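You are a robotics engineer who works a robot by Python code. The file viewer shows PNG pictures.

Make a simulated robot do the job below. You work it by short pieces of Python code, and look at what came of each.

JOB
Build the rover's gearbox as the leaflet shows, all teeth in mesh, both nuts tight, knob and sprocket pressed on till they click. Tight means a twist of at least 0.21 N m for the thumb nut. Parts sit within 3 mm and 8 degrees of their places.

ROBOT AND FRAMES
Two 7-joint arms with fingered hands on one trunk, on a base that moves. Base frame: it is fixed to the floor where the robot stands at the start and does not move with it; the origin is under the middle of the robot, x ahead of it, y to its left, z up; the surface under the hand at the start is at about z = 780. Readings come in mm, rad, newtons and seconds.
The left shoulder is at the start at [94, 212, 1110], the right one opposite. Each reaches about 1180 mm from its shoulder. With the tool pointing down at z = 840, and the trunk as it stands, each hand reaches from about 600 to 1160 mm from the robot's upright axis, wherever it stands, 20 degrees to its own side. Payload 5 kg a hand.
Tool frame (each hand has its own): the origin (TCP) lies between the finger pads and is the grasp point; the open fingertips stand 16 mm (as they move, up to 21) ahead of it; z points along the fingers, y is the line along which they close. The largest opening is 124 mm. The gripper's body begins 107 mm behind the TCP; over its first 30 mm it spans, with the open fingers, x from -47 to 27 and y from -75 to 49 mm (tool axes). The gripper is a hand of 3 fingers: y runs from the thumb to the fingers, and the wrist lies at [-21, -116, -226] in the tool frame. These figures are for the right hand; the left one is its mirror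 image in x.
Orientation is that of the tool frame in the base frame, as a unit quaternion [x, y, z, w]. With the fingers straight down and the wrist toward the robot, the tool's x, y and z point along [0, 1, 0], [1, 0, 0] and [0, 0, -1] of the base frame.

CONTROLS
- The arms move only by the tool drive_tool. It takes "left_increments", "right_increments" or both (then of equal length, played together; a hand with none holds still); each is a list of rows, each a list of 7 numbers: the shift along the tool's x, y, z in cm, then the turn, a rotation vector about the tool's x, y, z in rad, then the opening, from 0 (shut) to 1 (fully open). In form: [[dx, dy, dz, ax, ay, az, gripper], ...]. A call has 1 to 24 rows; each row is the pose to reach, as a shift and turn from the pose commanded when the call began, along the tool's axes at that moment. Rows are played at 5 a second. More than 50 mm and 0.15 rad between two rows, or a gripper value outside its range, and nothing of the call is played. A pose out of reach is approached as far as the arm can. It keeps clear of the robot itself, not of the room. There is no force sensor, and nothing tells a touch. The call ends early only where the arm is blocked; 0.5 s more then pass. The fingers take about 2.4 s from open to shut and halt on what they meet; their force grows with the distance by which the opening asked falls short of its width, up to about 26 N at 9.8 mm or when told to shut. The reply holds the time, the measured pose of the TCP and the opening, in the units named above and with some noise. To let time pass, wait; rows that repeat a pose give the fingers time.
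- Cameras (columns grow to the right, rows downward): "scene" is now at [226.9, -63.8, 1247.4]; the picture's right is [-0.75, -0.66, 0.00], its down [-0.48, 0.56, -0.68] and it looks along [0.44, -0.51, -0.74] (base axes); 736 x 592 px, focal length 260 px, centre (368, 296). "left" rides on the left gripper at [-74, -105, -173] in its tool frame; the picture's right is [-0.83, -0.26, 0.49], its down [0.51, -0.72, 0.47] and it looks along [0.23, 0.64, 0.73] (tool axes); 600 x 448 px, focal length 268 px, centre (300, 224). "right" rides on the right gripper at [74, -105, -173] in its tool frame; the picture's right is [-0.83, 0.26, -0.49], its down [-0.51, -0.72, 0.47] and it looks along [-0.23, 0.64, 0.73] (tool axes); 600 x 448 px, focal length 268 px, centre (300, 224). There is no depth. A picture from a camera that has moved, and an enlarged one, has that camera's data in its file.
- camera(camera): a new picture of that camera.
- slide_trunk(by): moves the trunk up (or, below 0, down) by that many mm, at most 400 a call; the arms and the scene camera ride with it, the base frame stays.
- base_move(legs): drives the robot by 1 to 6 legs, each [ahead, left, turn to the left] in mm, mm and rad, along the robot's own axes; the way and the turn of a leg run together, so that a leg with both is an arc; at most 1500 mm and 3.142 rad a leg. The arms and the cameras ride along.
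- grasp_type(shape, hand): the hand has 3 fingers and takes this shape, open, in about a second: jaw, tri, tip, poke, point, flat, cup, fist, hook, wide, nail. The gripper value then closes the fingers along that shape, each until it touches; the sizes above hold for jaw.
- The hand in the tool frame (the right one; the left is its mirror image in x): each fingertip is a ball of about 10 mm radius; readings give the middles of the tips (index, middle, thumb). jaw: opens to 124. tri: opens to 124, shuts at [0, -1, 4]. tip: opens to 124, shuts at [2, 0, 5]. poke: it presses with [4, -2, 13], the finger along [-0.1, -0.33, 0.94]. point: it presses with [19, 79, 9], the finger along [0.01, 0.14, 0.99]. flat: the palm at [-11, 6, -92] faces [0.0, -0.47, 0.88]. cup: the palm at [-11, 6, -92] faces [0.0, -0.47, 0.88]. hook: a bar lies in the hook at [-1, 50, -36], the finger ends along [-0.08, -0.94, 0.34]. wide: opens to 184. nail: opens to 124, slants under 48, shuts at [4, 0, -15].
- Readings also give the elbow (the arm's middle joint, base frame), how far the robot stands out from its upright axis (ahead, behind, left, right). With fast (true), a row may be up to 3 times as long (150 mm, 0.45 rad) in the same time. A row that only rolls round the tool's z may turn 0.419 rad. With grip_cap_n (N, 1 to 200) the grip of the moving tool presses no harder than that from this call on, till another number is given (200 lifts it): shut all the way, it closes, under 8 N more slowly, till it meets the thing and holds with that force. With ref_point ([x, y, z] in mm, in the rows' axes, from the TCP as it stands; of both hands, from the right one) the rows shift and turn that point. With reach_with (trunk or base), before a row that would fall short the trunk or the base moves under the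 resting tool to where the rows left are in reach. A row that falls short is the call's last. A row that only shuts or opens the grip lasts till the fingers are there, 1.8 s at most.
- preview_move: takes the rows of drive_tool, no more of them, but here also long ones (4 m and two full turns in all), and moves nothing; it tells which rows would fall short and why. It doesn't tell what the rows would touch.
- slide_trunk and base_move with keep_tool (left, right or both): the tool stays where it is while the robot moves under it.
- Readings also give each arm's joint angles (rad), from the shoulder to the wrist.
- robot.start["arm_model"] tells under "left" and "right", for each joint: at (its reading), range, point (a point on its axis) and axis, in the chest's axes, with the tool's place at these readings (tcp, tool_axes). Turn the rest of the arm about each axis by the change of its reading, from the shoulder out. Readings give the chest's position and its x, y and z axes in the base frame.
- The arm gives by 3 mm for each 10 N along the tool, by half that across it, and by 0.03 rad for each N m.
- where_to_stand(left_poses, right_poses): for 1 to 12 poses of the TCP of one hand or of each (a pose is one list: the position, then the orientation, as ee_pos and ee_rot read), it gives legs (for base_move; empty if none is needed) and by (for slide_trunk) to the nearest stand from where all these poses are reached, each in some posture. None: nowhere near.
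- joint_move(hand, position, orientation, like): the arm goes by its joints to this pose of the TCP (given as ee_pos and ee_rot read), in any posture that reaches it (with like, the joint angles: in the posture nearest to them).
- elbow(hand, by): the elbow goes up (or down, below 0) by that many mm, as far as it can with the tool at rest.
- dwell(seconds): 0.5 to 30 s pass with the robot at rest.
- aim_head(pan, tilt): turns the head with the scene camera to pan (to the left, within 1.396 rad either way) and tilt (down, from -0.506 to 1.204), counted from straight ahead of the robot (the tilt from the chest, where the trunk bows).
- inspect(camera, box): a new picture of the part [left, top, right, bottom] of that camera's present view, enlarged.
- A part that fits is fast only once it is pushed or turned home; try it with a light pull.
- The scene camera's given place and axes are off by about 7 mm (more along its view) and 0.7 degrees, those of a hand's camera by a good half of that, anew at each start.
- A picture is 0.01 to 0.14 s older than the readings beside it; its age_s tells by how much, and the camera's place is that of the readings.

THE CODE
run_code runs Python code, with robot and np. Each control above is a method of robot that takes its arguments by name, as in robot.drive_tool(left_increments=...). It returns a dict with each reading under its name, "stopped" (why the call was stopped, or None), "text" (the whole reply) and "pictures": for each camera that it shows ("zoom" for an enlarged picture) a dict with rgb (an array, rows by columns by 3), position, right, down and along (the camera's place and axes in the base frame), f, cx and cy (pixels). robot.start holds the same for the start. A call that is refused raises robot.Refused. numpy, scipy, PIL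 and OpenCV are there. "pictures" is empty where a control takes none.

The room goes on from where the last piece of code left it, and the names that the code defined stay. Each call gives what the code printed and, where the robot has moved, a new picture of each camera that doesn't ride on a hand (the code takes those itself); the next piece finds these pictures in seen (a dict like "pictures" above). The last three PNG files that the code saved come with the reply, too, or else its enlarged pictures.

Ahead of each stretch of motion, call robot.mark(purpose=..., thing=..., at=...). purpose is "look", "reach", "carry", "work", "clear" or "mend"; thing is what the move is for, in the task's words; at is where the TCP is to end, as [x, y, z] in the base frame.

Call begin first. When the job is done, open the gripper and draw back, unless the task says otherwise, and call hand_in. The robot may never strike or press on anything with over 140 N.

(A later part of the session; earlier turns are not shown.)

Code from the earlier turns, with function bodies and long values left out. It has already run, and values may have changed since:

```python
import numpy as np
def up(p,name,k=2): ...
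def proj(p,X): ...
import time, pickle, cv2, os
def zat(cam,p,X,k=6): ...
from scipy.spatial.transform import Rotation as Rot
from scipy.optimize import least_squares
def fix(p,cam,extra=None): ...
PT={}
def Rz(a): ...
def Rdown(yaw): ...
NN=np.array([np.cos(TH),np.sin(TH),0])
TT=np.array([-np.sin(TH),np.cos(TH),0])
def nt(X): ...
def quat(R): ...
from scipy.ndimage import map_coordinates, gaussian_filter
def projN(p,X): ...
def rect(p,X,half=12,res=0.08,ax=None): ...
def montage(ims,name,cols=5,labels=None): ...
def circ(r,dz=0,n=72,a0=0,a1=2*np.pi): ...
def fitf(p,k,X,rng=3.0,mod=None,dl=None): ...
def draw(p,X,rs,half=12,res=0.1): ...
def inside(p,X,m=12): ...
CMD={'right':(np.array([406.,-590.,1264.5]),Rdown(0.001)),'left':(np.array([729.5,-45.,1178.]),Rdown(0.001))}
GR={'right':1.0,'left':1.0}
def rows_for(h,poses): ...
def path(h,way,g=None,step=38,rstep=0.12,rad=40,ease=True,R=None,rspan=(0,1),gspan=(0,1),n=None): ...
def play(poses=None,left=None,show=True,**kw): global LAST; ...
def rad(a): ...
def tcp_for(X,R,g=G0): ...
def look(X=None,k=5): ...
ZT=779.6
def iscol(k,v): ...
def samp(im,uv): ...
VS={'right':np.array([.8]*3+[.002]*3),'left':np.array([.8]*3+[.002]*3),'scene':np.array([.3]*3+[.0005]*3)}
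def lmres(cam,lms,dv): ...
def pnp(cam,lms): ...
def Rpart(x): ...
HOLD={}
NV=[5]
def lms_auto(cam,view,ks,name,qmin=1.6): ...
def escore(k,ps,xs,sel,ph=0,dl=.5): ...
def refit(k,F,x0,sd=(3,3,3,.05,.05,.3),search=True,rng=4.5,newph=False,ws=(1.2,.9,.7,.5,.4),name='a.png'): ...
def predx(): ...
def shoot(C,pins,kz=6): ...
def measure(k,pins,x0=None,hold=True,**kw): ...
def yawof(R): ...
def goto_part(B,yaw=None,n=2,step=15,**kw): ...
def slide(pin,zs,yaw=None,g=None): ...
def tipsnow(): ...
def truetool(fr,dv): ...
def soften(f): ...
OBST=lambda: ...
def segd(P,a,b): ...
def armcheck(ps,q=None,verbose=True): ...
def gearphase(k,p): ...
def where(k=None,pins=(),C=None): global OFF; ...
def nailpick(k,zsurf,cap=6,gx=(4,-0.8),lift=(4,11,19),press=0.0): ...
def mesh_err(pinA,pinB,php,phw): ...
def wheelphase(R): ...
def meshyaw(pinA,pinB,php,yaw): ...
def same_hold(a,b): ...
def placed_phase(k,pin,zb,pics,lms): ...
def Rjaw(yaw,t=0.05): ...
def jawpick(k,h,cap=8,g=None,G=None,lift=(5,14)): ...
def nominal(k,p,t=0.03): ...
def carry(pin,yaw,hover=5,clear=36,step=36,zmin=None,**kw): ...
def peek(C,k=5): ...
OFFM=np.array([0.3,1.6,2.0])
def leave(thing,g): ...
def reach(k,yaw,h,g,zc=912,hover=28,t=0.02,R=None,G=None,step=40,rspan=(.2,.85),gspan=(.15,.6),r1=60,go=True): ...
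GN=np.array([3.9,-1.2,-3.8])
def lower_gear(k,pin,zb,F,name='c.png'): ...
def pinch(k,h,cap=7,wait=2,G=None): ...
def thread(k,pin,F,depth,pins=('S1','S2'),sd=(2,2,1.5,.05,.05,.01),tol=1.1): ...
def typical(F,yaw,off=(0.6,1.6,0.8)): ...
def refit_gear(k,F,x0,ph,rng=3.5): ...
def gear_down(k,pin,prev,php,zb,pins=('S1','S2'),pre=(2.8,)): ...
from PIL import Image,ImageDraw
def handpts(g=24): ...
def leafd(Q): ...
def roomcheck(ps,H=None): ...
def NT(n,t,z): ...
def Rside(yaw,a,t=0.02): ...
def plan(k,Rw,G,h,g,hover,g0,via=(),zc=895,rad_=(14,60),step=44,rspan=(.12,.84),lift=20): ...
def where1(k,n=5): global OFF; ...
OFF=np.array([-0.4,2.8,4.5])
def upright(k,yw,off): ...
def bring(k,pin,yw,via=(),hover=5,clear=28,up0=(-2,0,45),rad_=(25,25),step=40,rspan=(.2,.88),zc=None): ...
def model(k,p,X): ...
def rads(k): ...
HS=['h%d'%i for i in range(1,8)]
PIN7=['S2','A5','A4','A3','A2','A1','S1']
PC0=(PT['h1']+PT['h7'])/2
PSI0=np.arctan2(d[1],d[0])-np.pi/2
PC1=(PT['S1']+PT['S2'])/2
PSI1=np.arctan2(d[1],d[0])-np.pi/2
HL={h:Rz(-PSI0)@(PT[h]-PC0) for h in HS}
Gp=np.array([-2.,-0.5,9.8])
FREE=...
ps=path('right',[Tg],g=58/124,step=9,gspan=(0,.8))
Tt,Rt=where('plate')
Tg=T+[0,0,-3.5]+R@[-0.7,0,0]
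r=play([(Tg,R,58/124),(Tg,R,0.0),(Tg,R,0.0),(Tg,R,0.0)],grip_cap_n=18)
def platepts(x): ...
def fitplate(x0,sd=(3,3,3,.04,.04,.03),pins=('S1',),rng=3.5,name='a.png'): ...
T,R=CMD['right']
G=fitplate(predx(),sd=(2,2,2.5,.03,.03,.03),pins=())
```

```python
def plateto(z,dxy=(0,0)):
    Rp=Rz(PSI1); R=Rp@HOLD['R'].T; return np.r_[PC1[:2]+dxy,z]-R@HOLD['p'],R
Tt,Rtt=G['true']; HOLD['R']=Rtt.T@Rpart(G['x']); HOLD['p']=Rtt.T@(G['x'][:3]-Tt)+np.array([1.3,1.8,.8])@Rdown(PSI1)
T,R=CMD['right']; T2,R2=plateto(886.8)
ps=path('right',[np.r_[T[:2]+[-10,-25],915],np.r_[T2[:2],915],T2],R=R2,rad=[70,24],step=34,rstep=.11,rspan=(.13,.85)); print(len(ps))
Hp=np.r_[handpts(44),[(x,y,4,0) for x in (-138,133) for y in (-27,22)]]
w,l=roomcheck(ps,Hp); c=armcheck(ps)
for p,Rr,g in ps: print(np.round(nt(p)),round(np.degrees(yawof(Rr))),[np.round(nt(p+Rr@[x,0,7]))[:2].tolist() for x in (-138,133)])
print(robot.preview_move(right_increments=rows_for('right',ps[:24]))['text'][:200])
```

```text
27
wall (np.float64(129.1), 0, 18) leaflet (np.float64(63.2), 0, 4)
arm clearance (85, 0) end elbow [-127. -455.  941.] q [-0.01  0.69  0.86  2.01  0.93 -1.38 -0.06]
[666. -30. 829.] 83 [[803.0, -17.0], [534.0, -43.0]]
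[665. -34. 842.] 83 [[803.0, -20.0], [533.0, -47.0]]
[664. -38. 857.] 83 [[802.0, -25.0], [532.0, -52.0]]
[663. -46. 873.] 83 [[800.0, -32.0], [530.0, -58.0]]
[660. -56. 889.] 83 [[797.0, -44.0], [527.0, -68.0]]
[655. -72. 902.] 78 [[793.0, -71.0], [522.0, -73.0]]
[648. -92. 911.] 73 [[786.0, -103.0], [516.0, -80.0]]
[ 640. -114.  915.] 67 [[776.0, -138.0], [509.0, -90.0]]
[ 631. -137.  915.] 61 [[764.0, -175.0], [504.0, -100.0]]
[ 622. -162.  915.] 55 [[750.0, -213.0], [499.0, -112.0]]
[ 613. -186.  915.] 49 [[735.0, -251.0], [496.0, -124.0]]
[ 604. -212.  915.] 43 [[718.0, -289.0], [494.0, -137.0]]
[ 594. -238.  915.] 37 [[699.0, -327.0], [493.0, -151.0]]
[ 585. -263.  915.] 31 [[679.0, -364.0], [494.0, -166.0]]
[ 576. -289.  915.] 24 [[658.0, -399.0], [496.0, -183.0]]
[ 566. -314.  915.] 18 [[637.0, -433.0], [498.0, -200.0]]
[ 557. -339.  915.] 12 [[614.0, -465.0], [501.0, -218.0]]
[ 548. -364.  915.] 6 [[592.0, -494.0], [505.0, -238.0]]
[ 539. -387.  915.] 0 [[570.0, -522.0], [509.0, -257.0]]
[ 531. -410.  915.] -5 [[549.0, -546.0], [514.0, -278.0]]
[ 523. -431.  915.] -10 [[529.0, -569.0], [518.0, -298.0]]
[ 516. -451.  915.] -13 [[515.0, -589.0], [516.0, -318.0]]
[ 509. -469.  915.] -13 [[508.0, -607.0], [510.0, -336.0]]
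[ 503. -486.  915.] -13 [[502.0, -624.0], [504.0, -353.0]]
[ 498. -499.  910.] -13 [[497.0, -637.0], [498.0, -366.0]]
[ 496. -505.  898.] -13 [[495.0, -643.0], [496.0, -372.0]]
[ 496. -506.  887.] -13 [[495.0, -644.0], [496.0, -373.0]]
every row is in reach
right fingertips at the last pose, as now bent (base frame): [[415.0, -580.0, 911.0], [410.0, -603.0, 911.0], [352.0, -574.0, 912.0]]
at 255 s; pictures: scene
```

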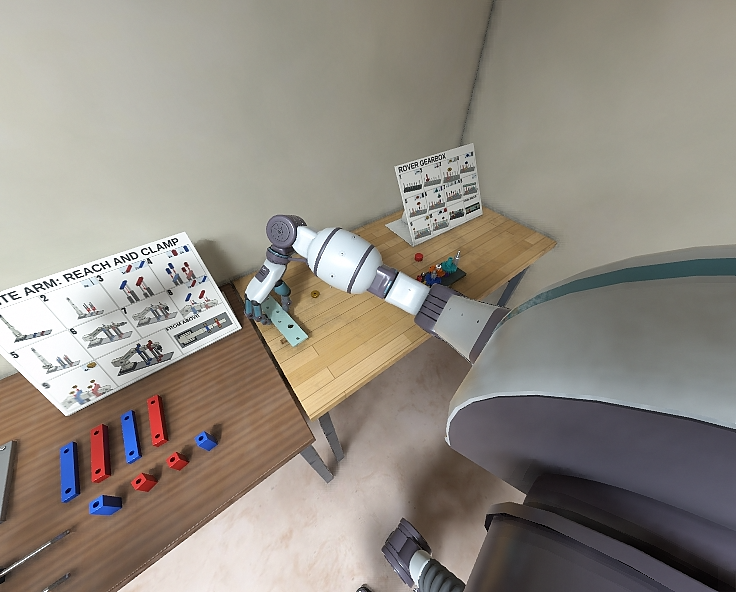

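```python
ps=path('right',[np.r_[T[:2]+[-10,-25],915],np.r_[T2[:2],915],T2],R=R2,rad=[70,24],step=36,rstep=.125,rspan=(.13,.85)); print(len(ps))
play(ps)
def plateerr(x):
    for h,p in zip(HS,PIN7):
        if h in('h1','h4','h7'):
            B=x[:3]+Rpart(x)@(HL[h]-[0,0,6]); print(p,'n,t off',((B-PT[p])@NN).round(2),((B-PT[p])@TT).round(2),'bottom z',B[2].round(2))
G=fitplate(predx(),pins=()); plateerr(G['x']); up(G['V'][0][3],'c.png')
```

```text
24
t 259.7 cmd [ 373.5 -601.5  887.3] err [0.6 0.2 2.2] [ 0.002 -0.004  0.001] open 39.1 tips [[8.2, 26.6, 5.2], [-15.9, 27.0, 5.8], [-0.2, -34.2, 3.9]] q [0.009, 0.674, 0.864, 2.021, 0.925, -1.4, -0.072] elbow [-119.9, -450.8, 934.3] chest [-15.9, 81.8, 1275.0]
lm [3, 3]
plate [ 370.32 -602.69  888.54] tilt [ 0.34 -0.05] psi -12.31 sd [0.16 0.17 0.29] [0.18 0.8  0.05] obs 11
in true tool [-2.53 -2.49  1.49] [ 0.17  0.25 -0.25] true-cmd [-0.23  0.75  2.7 ] [ 0.12 -0.13  0.27]
S2 n,t off -0.74 -1.29 bottom z 881.81
A3 n,t off -1.17 -1.41 bottom z 882.55
S1 n,t off -1.79 -1.36 bottom z 883.27
at 260 s; pictures: scene, b.png, a.png, c.png
```

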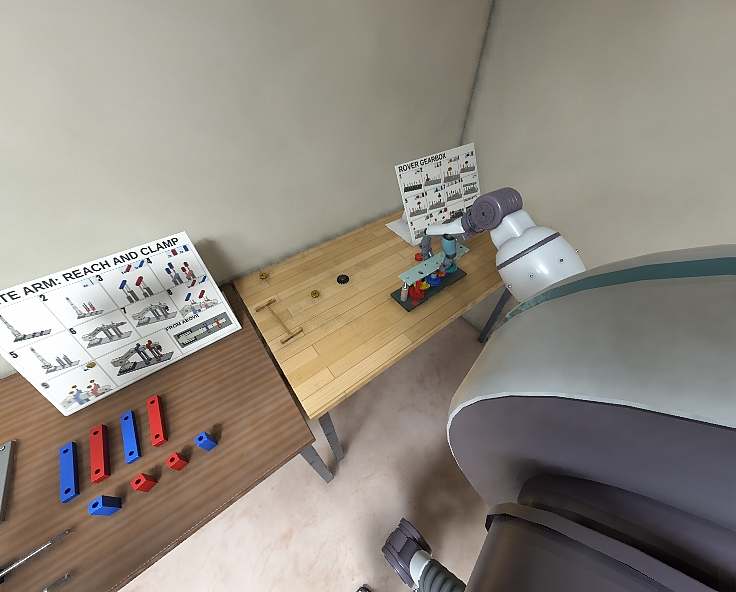

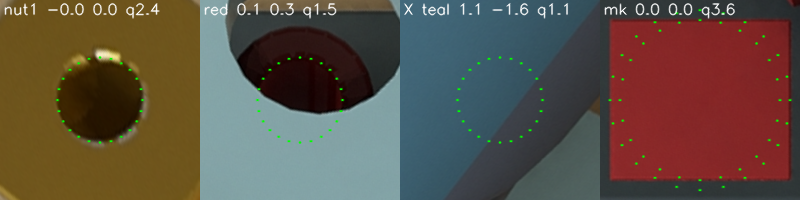

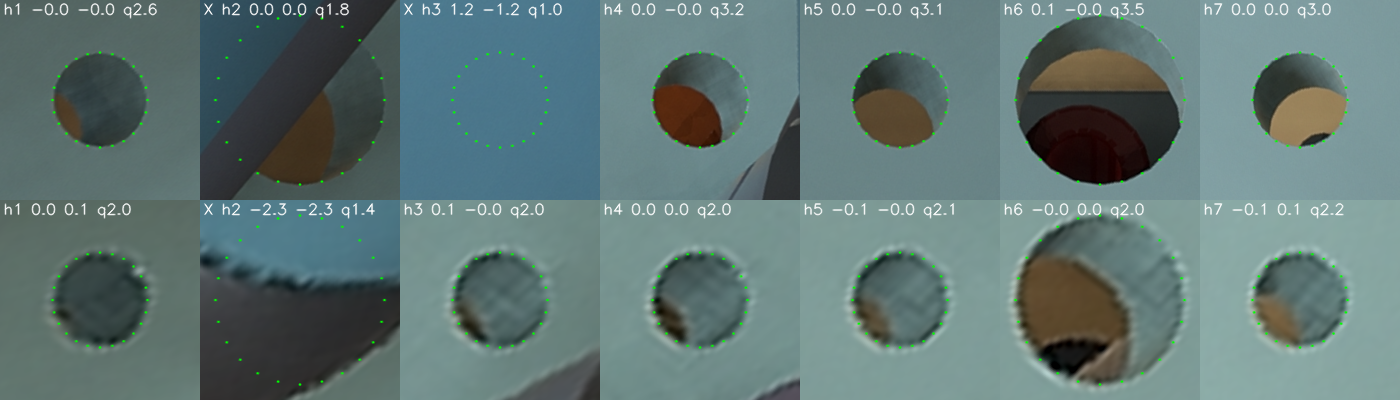

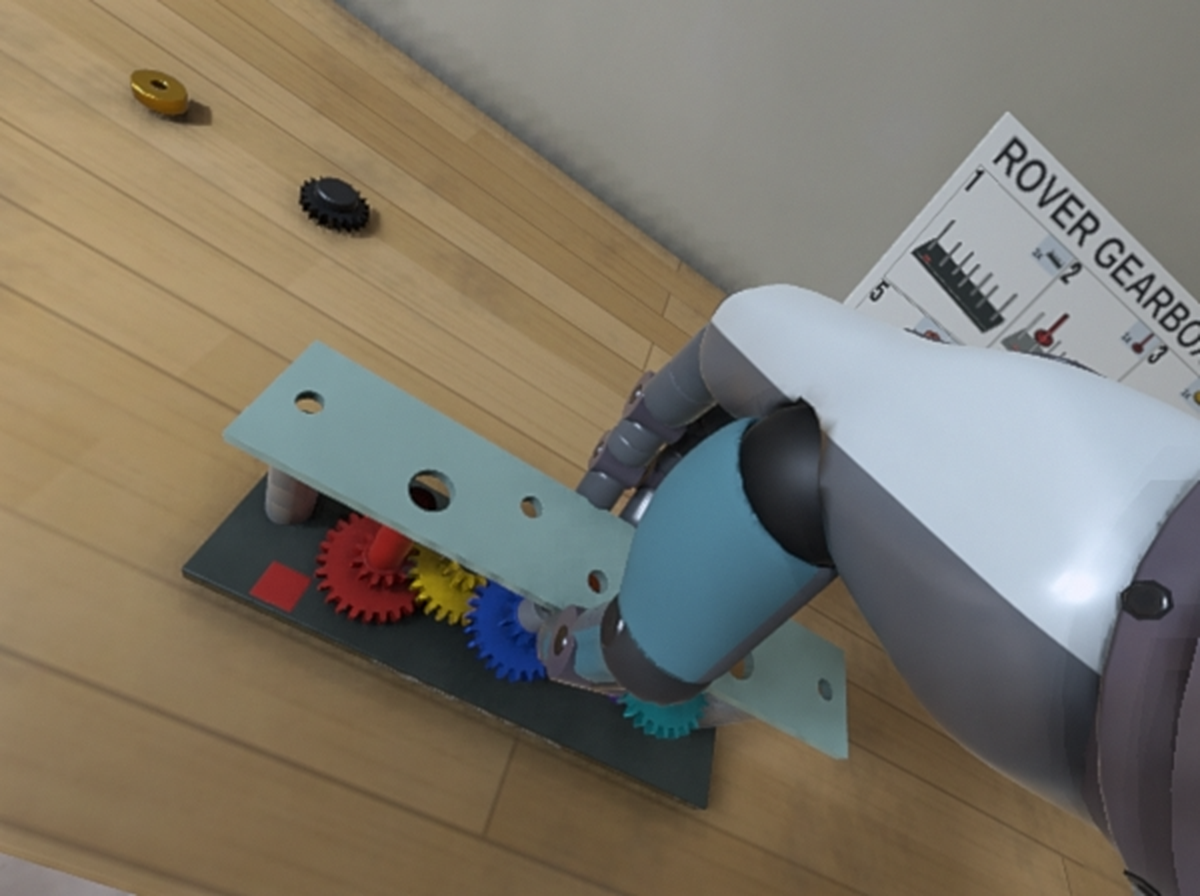

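```python
play([(*plateto(z),0.0) for z in (885.5,882.8)])
G=fitplate(predx(),pins=(),rng=2.5); plateerr(G['x'])
```

```text
t 260.6 cmd [ 375.1 -600.5  881.6] err [0.5 0.7 1.7] [ 0.005 -0.005 -0.002] open 39.2 tips [[8.2, 26.6, 5.2], [-15.9, 27.0, 5.8], [-0.2, -34.2, 3.9]] q [0.01, 0.668, 0.852, 2.019, 0.909, -1.389, -0.063] elbow [-122.1, -449.1, 927.5] chest [-16.0, 81.8, 1275.0]
lm [3, 3]
plate [ 372.   -601.21  882.06] tilt [ 0.3  -0.11] psi -12.82 sd [0.16 0.17 0.29] [0.19 0.8  0.05] obs 11
in true tool [-2.54 -2.49  1.46] [ 0.09  0.26 -0.26] true-cmd [-0.06  1.19  1.94] [ 0.43 -0.17 -0.02]
S2 n,t off -0.51 0.52 bottom z 875.38
A3 n,t off 0.14 0.47 bottom z 876.06
S1 n,t off 0.62 0.45 bottom z 876.74
at 261 s; pictures: scene, b.png, a.png
```

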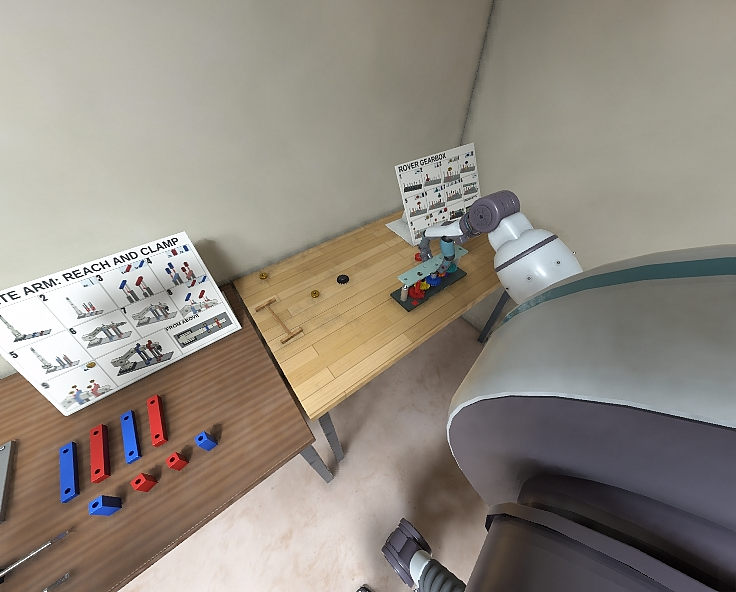

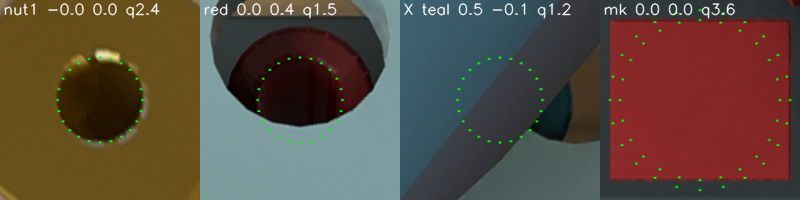

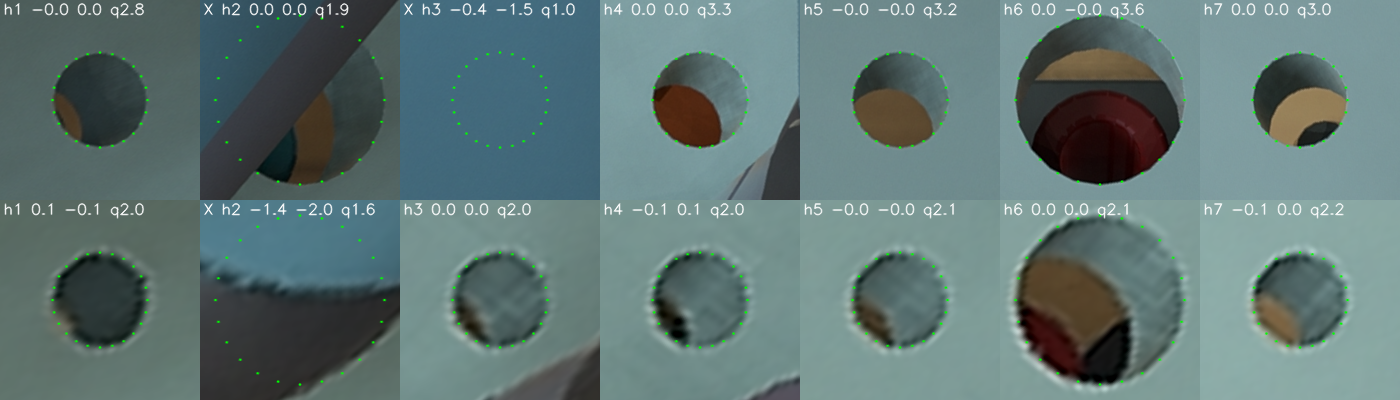

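```python
T,R=CMD['right']; Tn,Rn=plateto(G['x'][2]); Rm=Rot.from_rotvec(Rot.from_matrix(Rn@R.T).as_rotvec()*.6).as_matrix()@R; Tm=T+(Tn-T)*.6; zt=G['x'][2]
play([(Tm+[0,0,z-zt],Rm,0.0) for z in (880.5,878.3,876,873.5,870.5,867.5)])
FREE=[k for k in FREE]
G=fitplate(predx(),pins=('S1',),rng=2.5); plateerr(G['x']); up(G['V'][0][3],'c.png')
```

```text
t 262.1 cmd [ 375.  -600.7  867. ] err [1.1 0.8 0.2] [-0.003 -0.004 -0.006] open 39.2 tips [[8.2, 26.6, 5.2], [-15.9, 27.0, 5.8], [-1.8, -35.1, 3.4]] q [0.003, 0.651, 0.834, 2.014, 0.885, -1.361, -0.073] elbow [-126.1, -443.3, 926.0] chest [-15.9, 81.8, 1275.0]
lm [5, 5]
plate [ 371.54 -601.17  866.95] tilt [-0.24  0.02] psi -12.38 sd [0.12 0.12 0.2 ] [0.19 0.82 0.06] obs 10
in true tool [-2.82 -2.4   1.44] [ 0.21  0.41 -0.7 ] true-cmd [-0.46  1.8   1.34] [-0.1  -0.18 -0.18]
S2 n,t off -0.04 0.4 bottom z 861.45
A3 n,t off -0.32 0.29 bottom z 860.95
S1 n,t off -0.77 0.33 bottom z 860.45
at 262 s; pictures: scene, b.png, a.png, c.png
```

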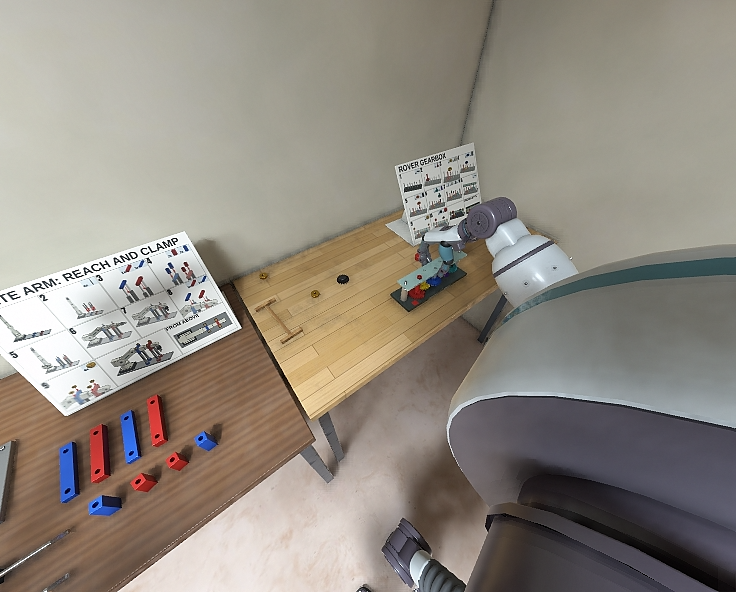

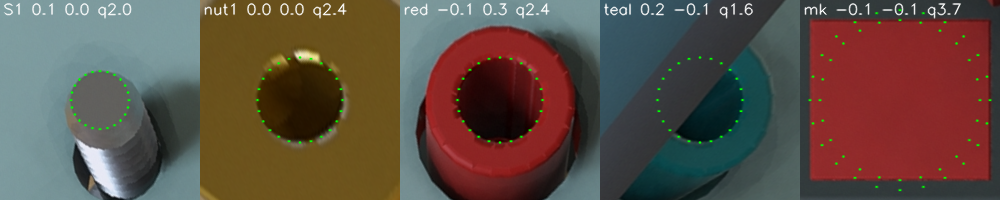

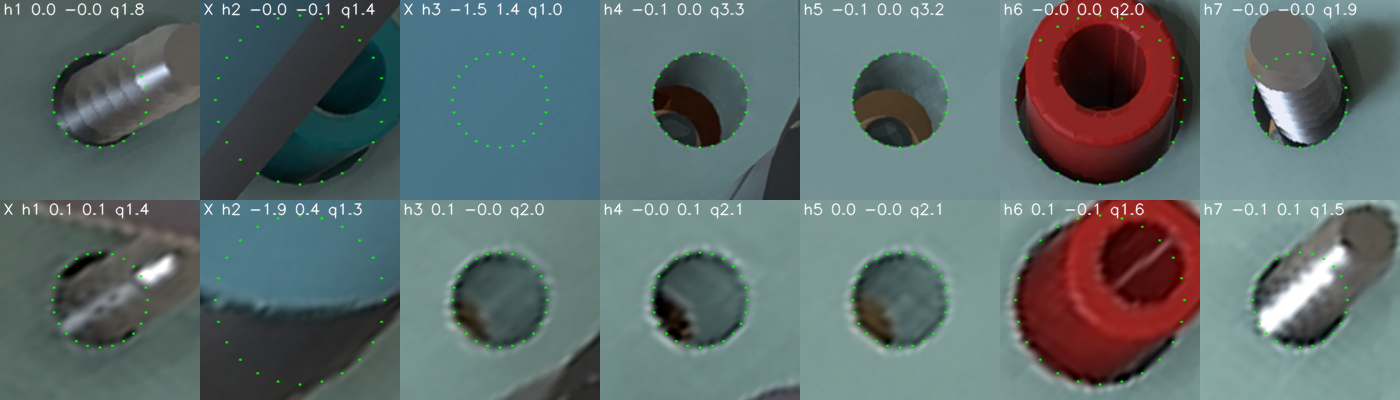

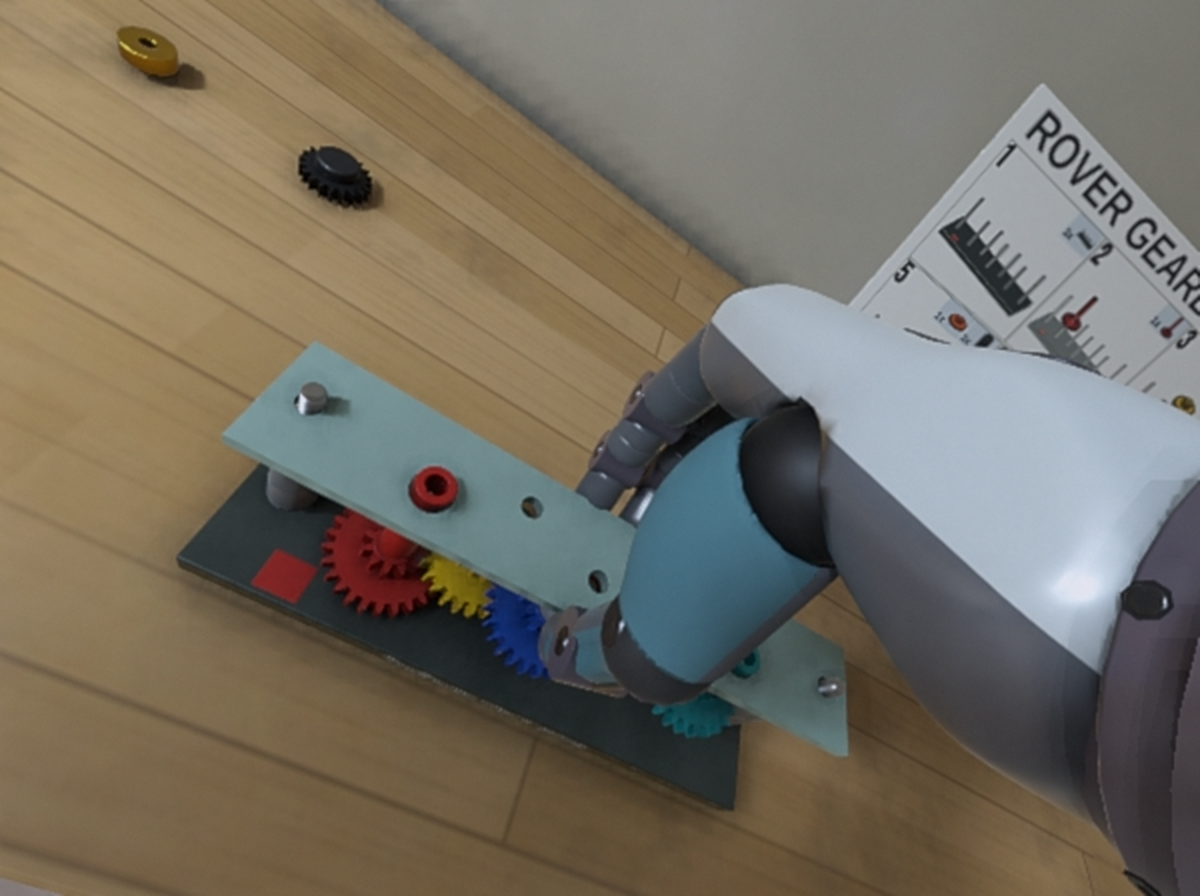

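```python
T,R=CMD['right']; zt=G['x'][2]; dxy=np.r_[(PC1-G['x'][:3])[:2]*.8,0]
play([(T+dxy+[0,0,z-zt],R,0.0) for z in (865,862.5,859.5,857,855.5)])
G=fitplate(predx(),pins=('S1',),rng=2.5); plateerr(G['x']); up(G['V'][0][3],'c.png')
```

```text
t 263.3 cmd [ 375.2 -601.1  855.6] err [2.  1.2 0.6] [-0.005 -0.006 -0.003] open 39.2 tips [[8.2, 26.6, 5.2], [-15.9, 27.0, 5.8], [-1.8, -35.1, 3.4]] q [0.003, 0.642, 0.82, 2.002, 0.876, -1.34, -0.082] elbow [-126.3, -438.8, 924.6] chest [-16.1, 81.9, 1275.0]
lm [5, 5]
plate [ 372.65 -601.97  855.43] tilt [-0.05 -0.05] psi -12.64 sd [0.17 0.14 0.27] [0.25 0.92 0.12] obs 8
in true tool [-3.06 -2.25  1.67] [ 0.22  0.61 -0.5 ] true-cmd [0.31 1.64 1.51] [-0.11 -0.22 -0.23]
S2 n,t off 0.67 -0.12 bottom z 849.5
A3 n,t off 0.95 -0.2 bottom z 849.43
S1 n,t off 1.04 -0.19 bottom z 849.37
at 263 s; pictures: scene, b.png, a.png, c.png
```

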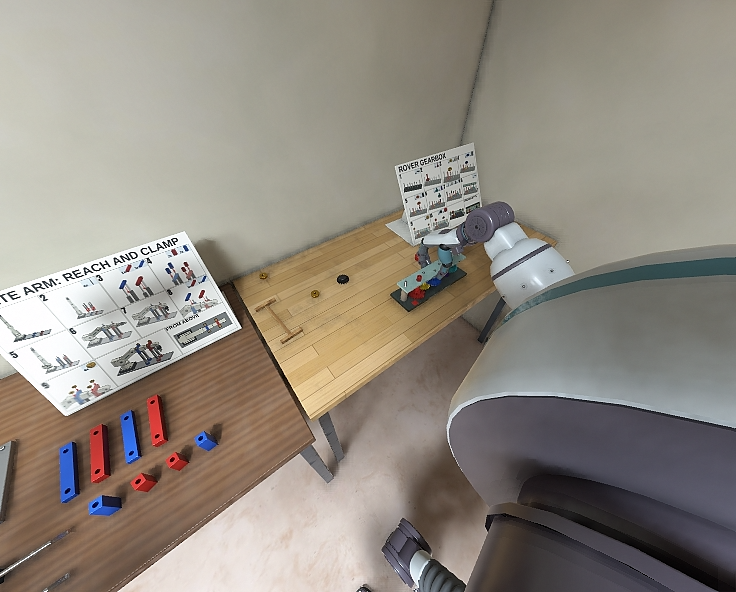

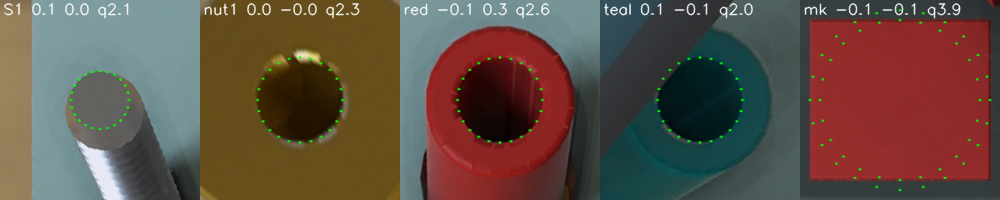

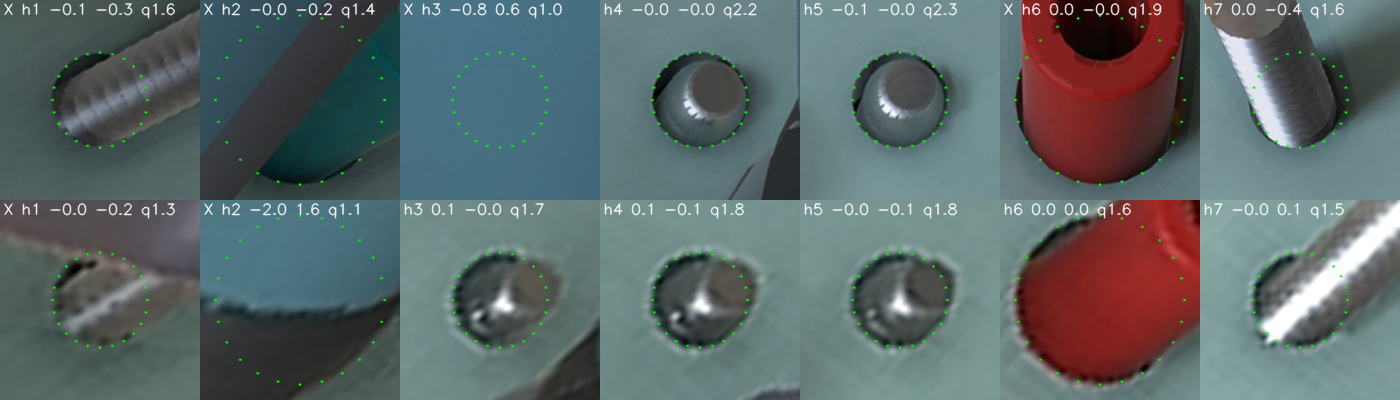

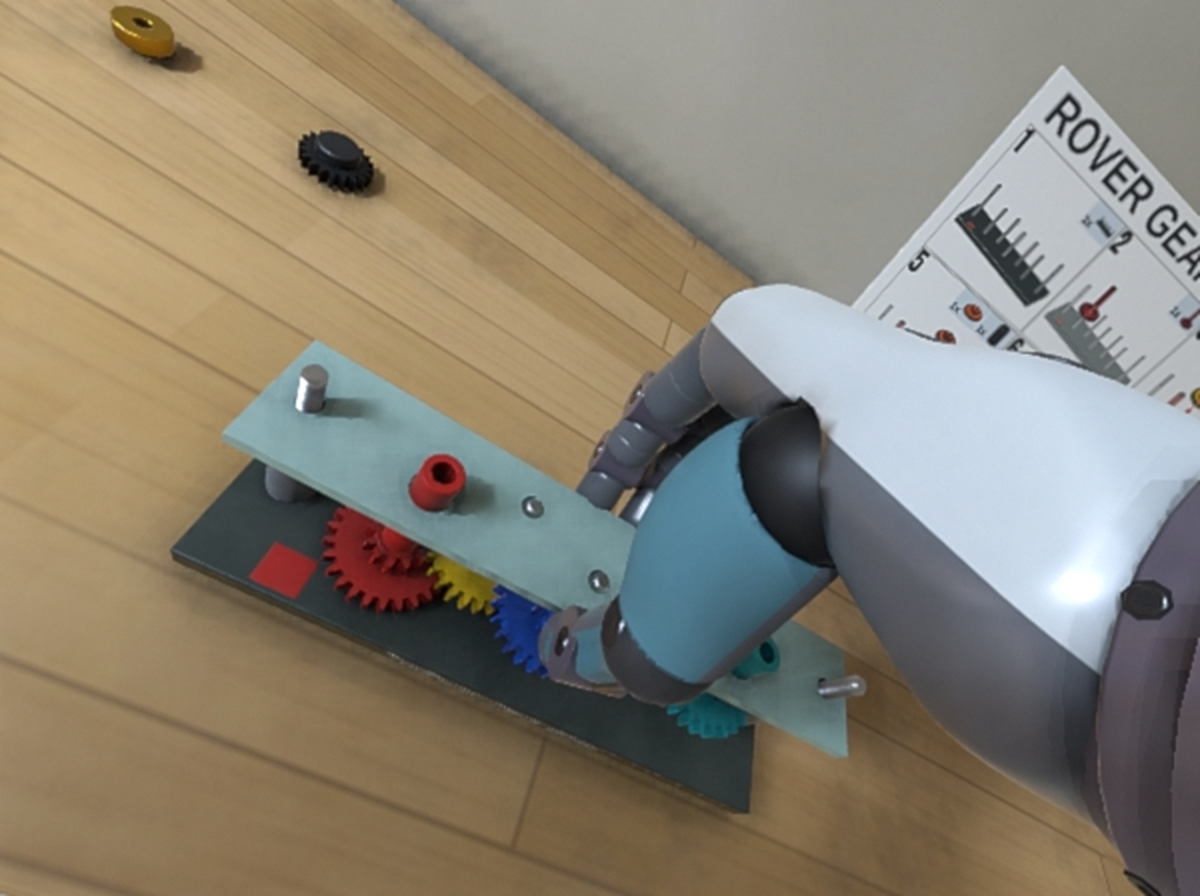

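```python
fs,ls=lms_auto('scene','tmpS',['S1']+FREE,None); ds=pnp('scene',ls); print(ds)
ims=[]; NPH={}
for k in ('nut1','nut2'):
    z=zat('scene',fix(fs,'scene'),PT[k]); p=fix(z,'scene',ds[0]); p['sm']=gaussian_filter(p['rgb'].astype(np.float32),(.8,.8,0))
    A=np.radians(np.arange(0,30,1.)); xs=np.c_[np.tile(np.r_[PT[k][:2],ZT+.2,0,0],(len(A),1)),A]
    s=escore(k,(p,),xs,lambda P:np.hypot(P[:,0],P[:,1])>10,dl=.35); NPH[k]=A[s.argmax()]; print(k,np.degrees(NPH[k]),(s/s.mean()).round(2))
    im=rect(p,PT[k],20,.07,(np.array([1.,0,0]),np.array([0,-1.,0]))).copy(); n=im.shape[0]
    for i in range(12):
        a=NPH[k]+np.pi/12+i*np.pi/6; cv2.circle(im,(int(n/2+14.05/.07*np.cos(a)),int(n/2-14.05/.07*np.sin(a))),2,(0,255,0),-1)
    ims.append(im)
montage(ims,'b.png')
def grid(xp=20,name='a.png',k=6,c=(0,0,30),ys=range(-80,81,10),zs=range(-70,21,10)):
    T,R=CMD['right']; f=fix(robot.camera(camera='scene')['pictures']['scene'],'scene'); zh=fix(zat('scene',f,T+c,k),'scene'); im=Image.fromarray(zh['rgb']).resize((1472,1184),Image.LANCZOS); d=ImageDraw.Draw(im); Tt=T+[.5,1.6,1.5]
    for y in ys:
        for z in zs:
            u,v=2*proj(zh,Tt+R@[xp,y,z]); d.ellipse([u-2,v-2,u+2,v+2],fill=(255,0,0) if y and z else (0,255,0))
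            if y%20==0 and z%20==0: d.text((u+3,v),'%d,%d'%(y,z),fill=(255,255,0))
    im.save(name)
grid(16)
```

```text
(array([ 0.0234832 , -0.04492459, -0.00649109,  0.00010405,  0.00007726, -0.000038  ]), {'S1': 0.6, 'nut1': 0.1, 'nut2': 0.1, 'red': 1.0, 'mk': 0.3})
nut1 8.0 [0.96 1.06 1.08 1.08 1.1  1.1  1.04 1.08 1.13 1.07 1.03 1.03 1.07 1.07 1.03 1.03 1.02 1.02 0.96 0.96 0.89 0.9  0.92 0.86 0.81 0.82 0.95 1.   0.96 0.97]
nut2 9.0 [0.96 0.96 0.93 1.05 1.06 1.06 1.01 1.   1.01 1.07 1.04 1.05 1.03 0.98 0.94 0.98 0.98 0.93 1.03 1.07 1.02 1.05 1.05 1.06 1.06 1.01 0.89 0.89 0.91 0.91]
at 263 s; pictures: b.png, a.png
```

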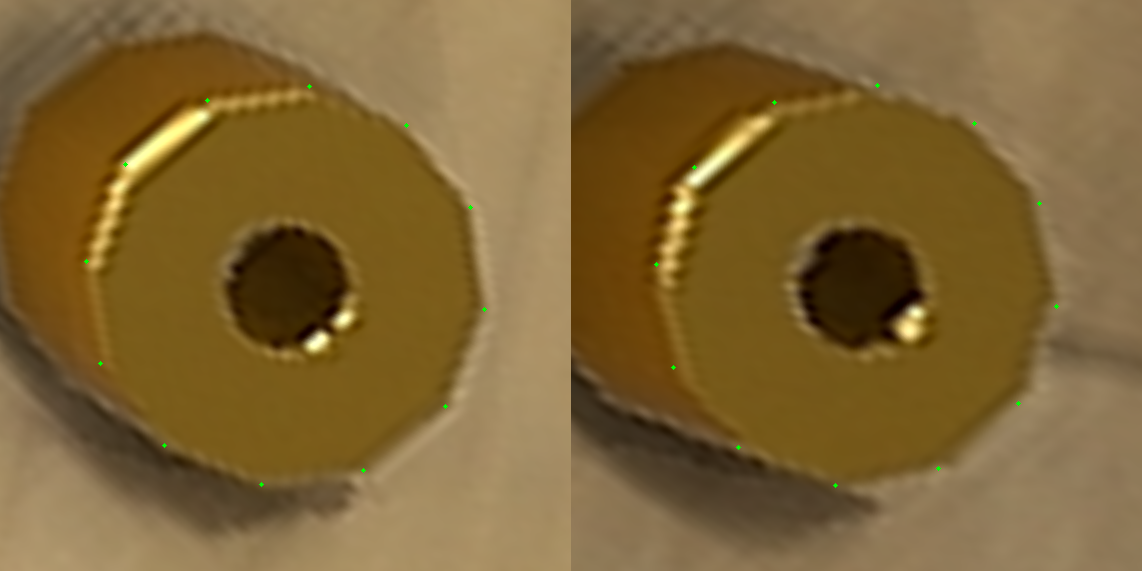

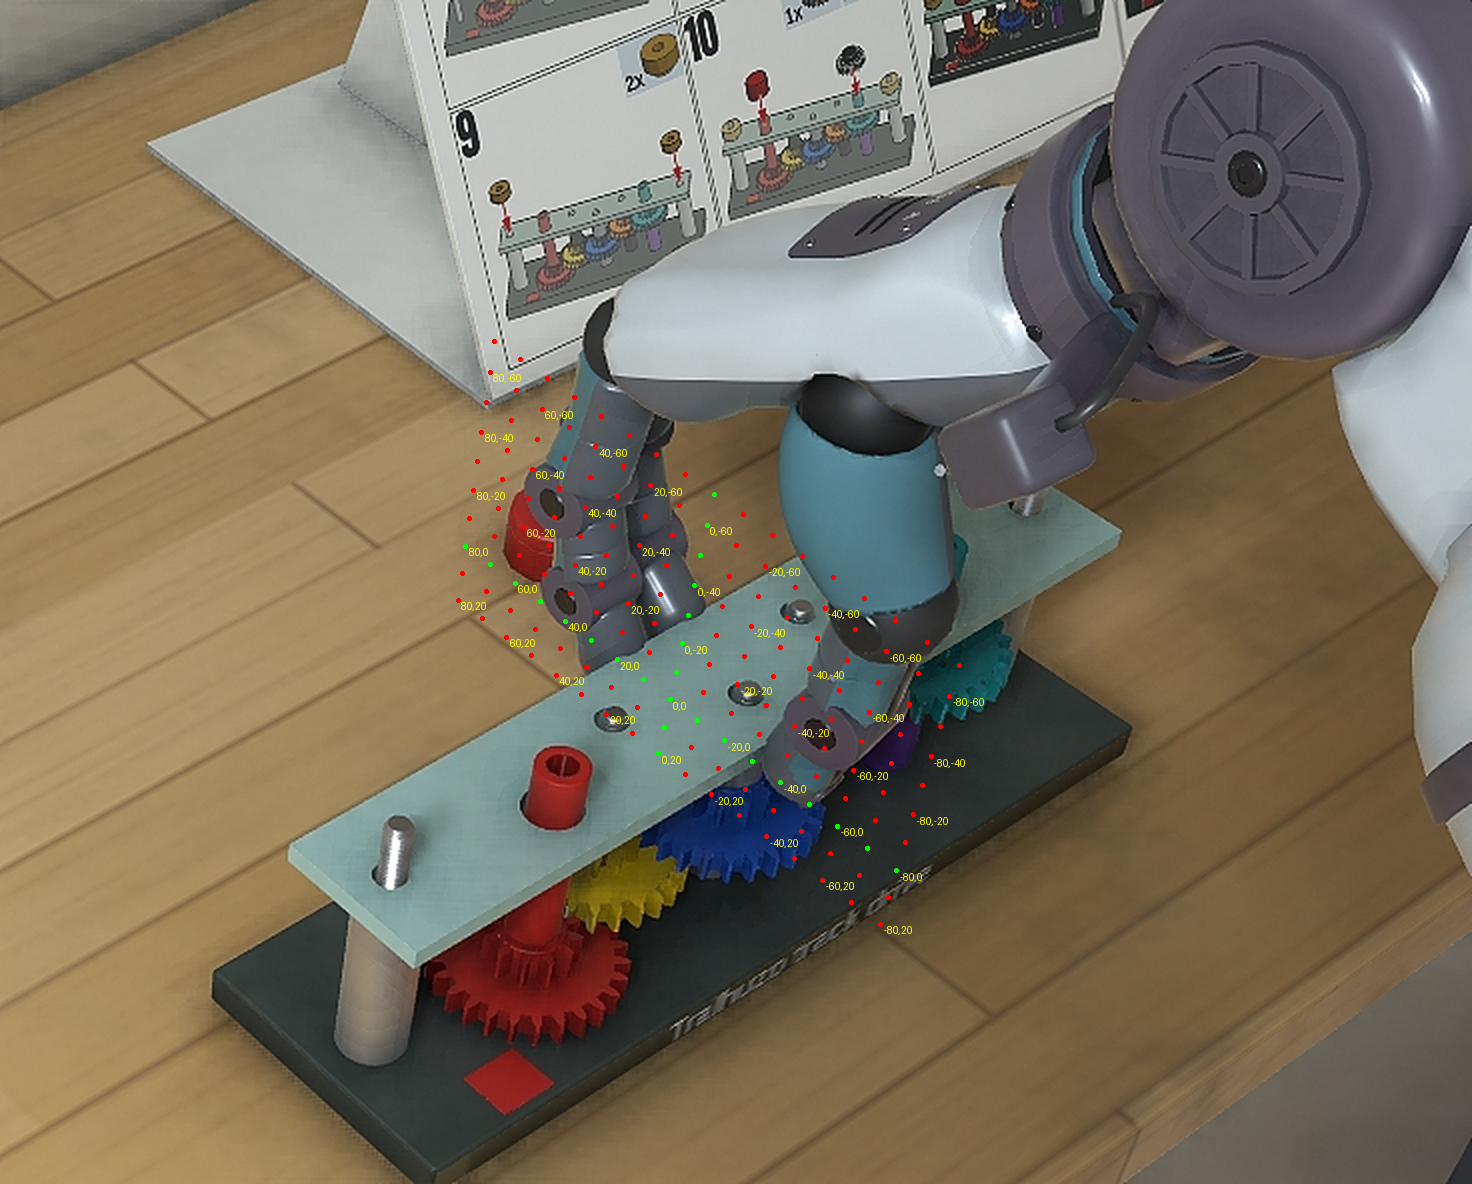

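```python
T,R=CMD['right']; robot.mark(purpose='clear',thing='top plate',at=(T+[0,0,52]).tolist())
play([(T,R,56/124)]+[(T+[0,0,z],R,g/124) for z,g in ((8,60),(28,68),(48,78))])
r=robot.grasp_type(shape='nail',hand='right'); GR['right']=1.0; LAST=r
Rw=Rjaw(rad(38),0.02); T,_=CMD['right']; Tw=tcp_for(np.r_[PT['nut1'][:2],ZT+24],Rw,GN)-OFFM
ps=path('right',[np.r_[Tw[:2]+[-15,-15],880],Tw],R=Rw,g=35/124,rad=[55],step=42,rstep=.14,rspan=(.05,.85),gspan=(0,.6)); print(len(ps))
w,l=roomcheck(ps); c=armcheck(ps)
if w>8 and l>12 and c>15:
    robot.mark(purpose='reach',thing='thumb nut',at=(Tw-[0,0,24]).tolist()); play(ps); where('nut1',['S1'])
```

```text
t 265.6 cmd [ 375.2 -601.1  903.6] err [0.3 2.7 0.6] [-0.005 -0.006 -0.003] open 76.8 tips [[8.3, 48.4, 4.7], [-15.7, 48.2, 5.1], [1.1, -49.2, 4.7]] q [0.009, 0.693, 0.869, 2.039, 0.916, -1.415, -0.042] elbow [-119.2, -460.4, 939.5] chest [-16.0, 82.0, 1275.0]
14
wall (np.float64(174.3), 13, 4) leaflet (np.float64(181.0), 13, 0)
arm clearance (49, 13) end elbow [ 127. -452.  933.] q [ 0.69  0.75 -0.1   1.68  1.1  -1.24 -0.52]
t 270.2 cmd [ 640.6 -319.   797.8] err [2.9 2.7 1.6] [-0.001 -0.001  0.001] open 35.7 tips [[3.4, 28.2, -15.6], [-13.1, -4.4, -56.7], [2.7, -27.9, -16.1]] q [0.689, 0.721, -0.087, 1.677, 1.08, -1.265, -0.527] elbow [133.0, -445.0, 926.5] chest [-16.1, 81.9, 1275.5]
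lm 1 true-cmd [1.46 2.14 3.28] [-0.0016  0.0005  0.0022] part top in tool [ 4.2 -2.6  7.3]
at 270 s; pictures: scene, b.png, a.png
```

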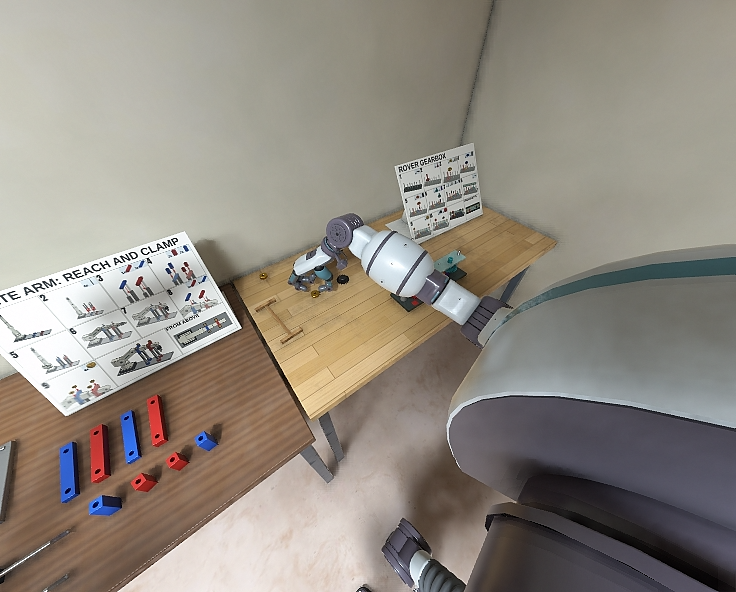

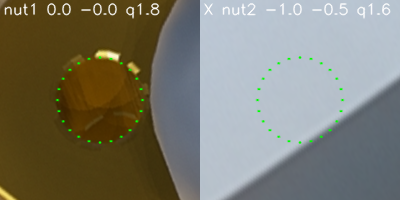

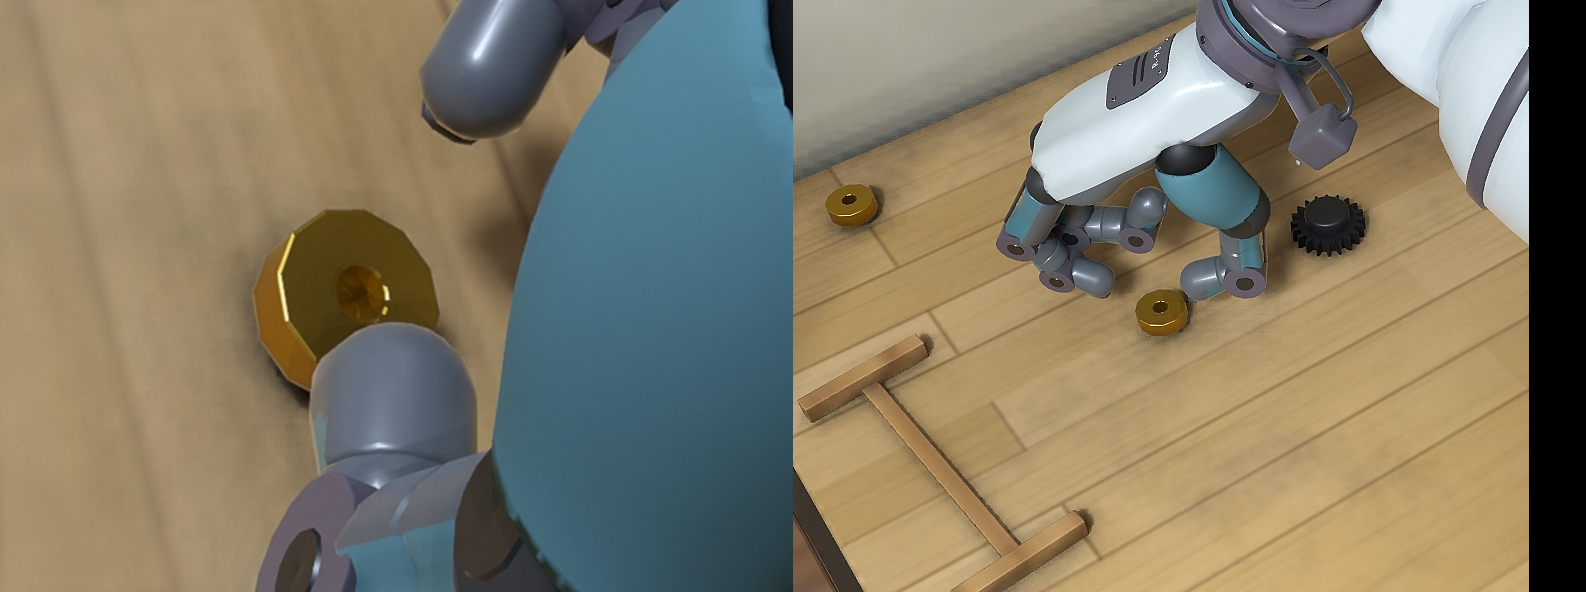

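```python
Tg,r=pinch('nut1',0.3,cap=8)
F=measure('nut1',[],x0=np.r_[PT['nut1'][:2],ZT+.2,0,0,NPH['nut1']],rng=2.5,sd=(2,2,1,.05,.05,.2)); print((F['x'][:3]-np.r_[PT['nut1'][:2],ZT]).round(2))
```

```text
t 272.3 cmd [ 639.4 -319.5  772.8] err [1.6 2.  2.4] [-0.001 -0.003  0.001] open 23.4 tips [[4.9, 19.9, -15.3], [-13.2, -5.6, -61.0], [3.1, -22.5, -17.8]] q [0.667, 0.71, -0.093, 1.651, 1.075, -1.229, -0.557] elbow [121.5, -438.3, 922.2] chest [-16.1, 81.8, 1275.4]
lm 0 2 dv [0. 0. 0. 0. 0. 0.]
nut1 pos [ 637.6  -315.31  779.38] tilt deg [1.65 0.22] phase [-10.6   0. ] sd [0.64 0.44 0.7 ] [0.65 0.51] n [55, 60]
in tool [ 4.45  1.29 -6.51] axis [-0.025  0.005 -1.   ]
[ 0.12 -0.21 -0.22]
at 272 s; pictures: scene, b.png, a.png
```

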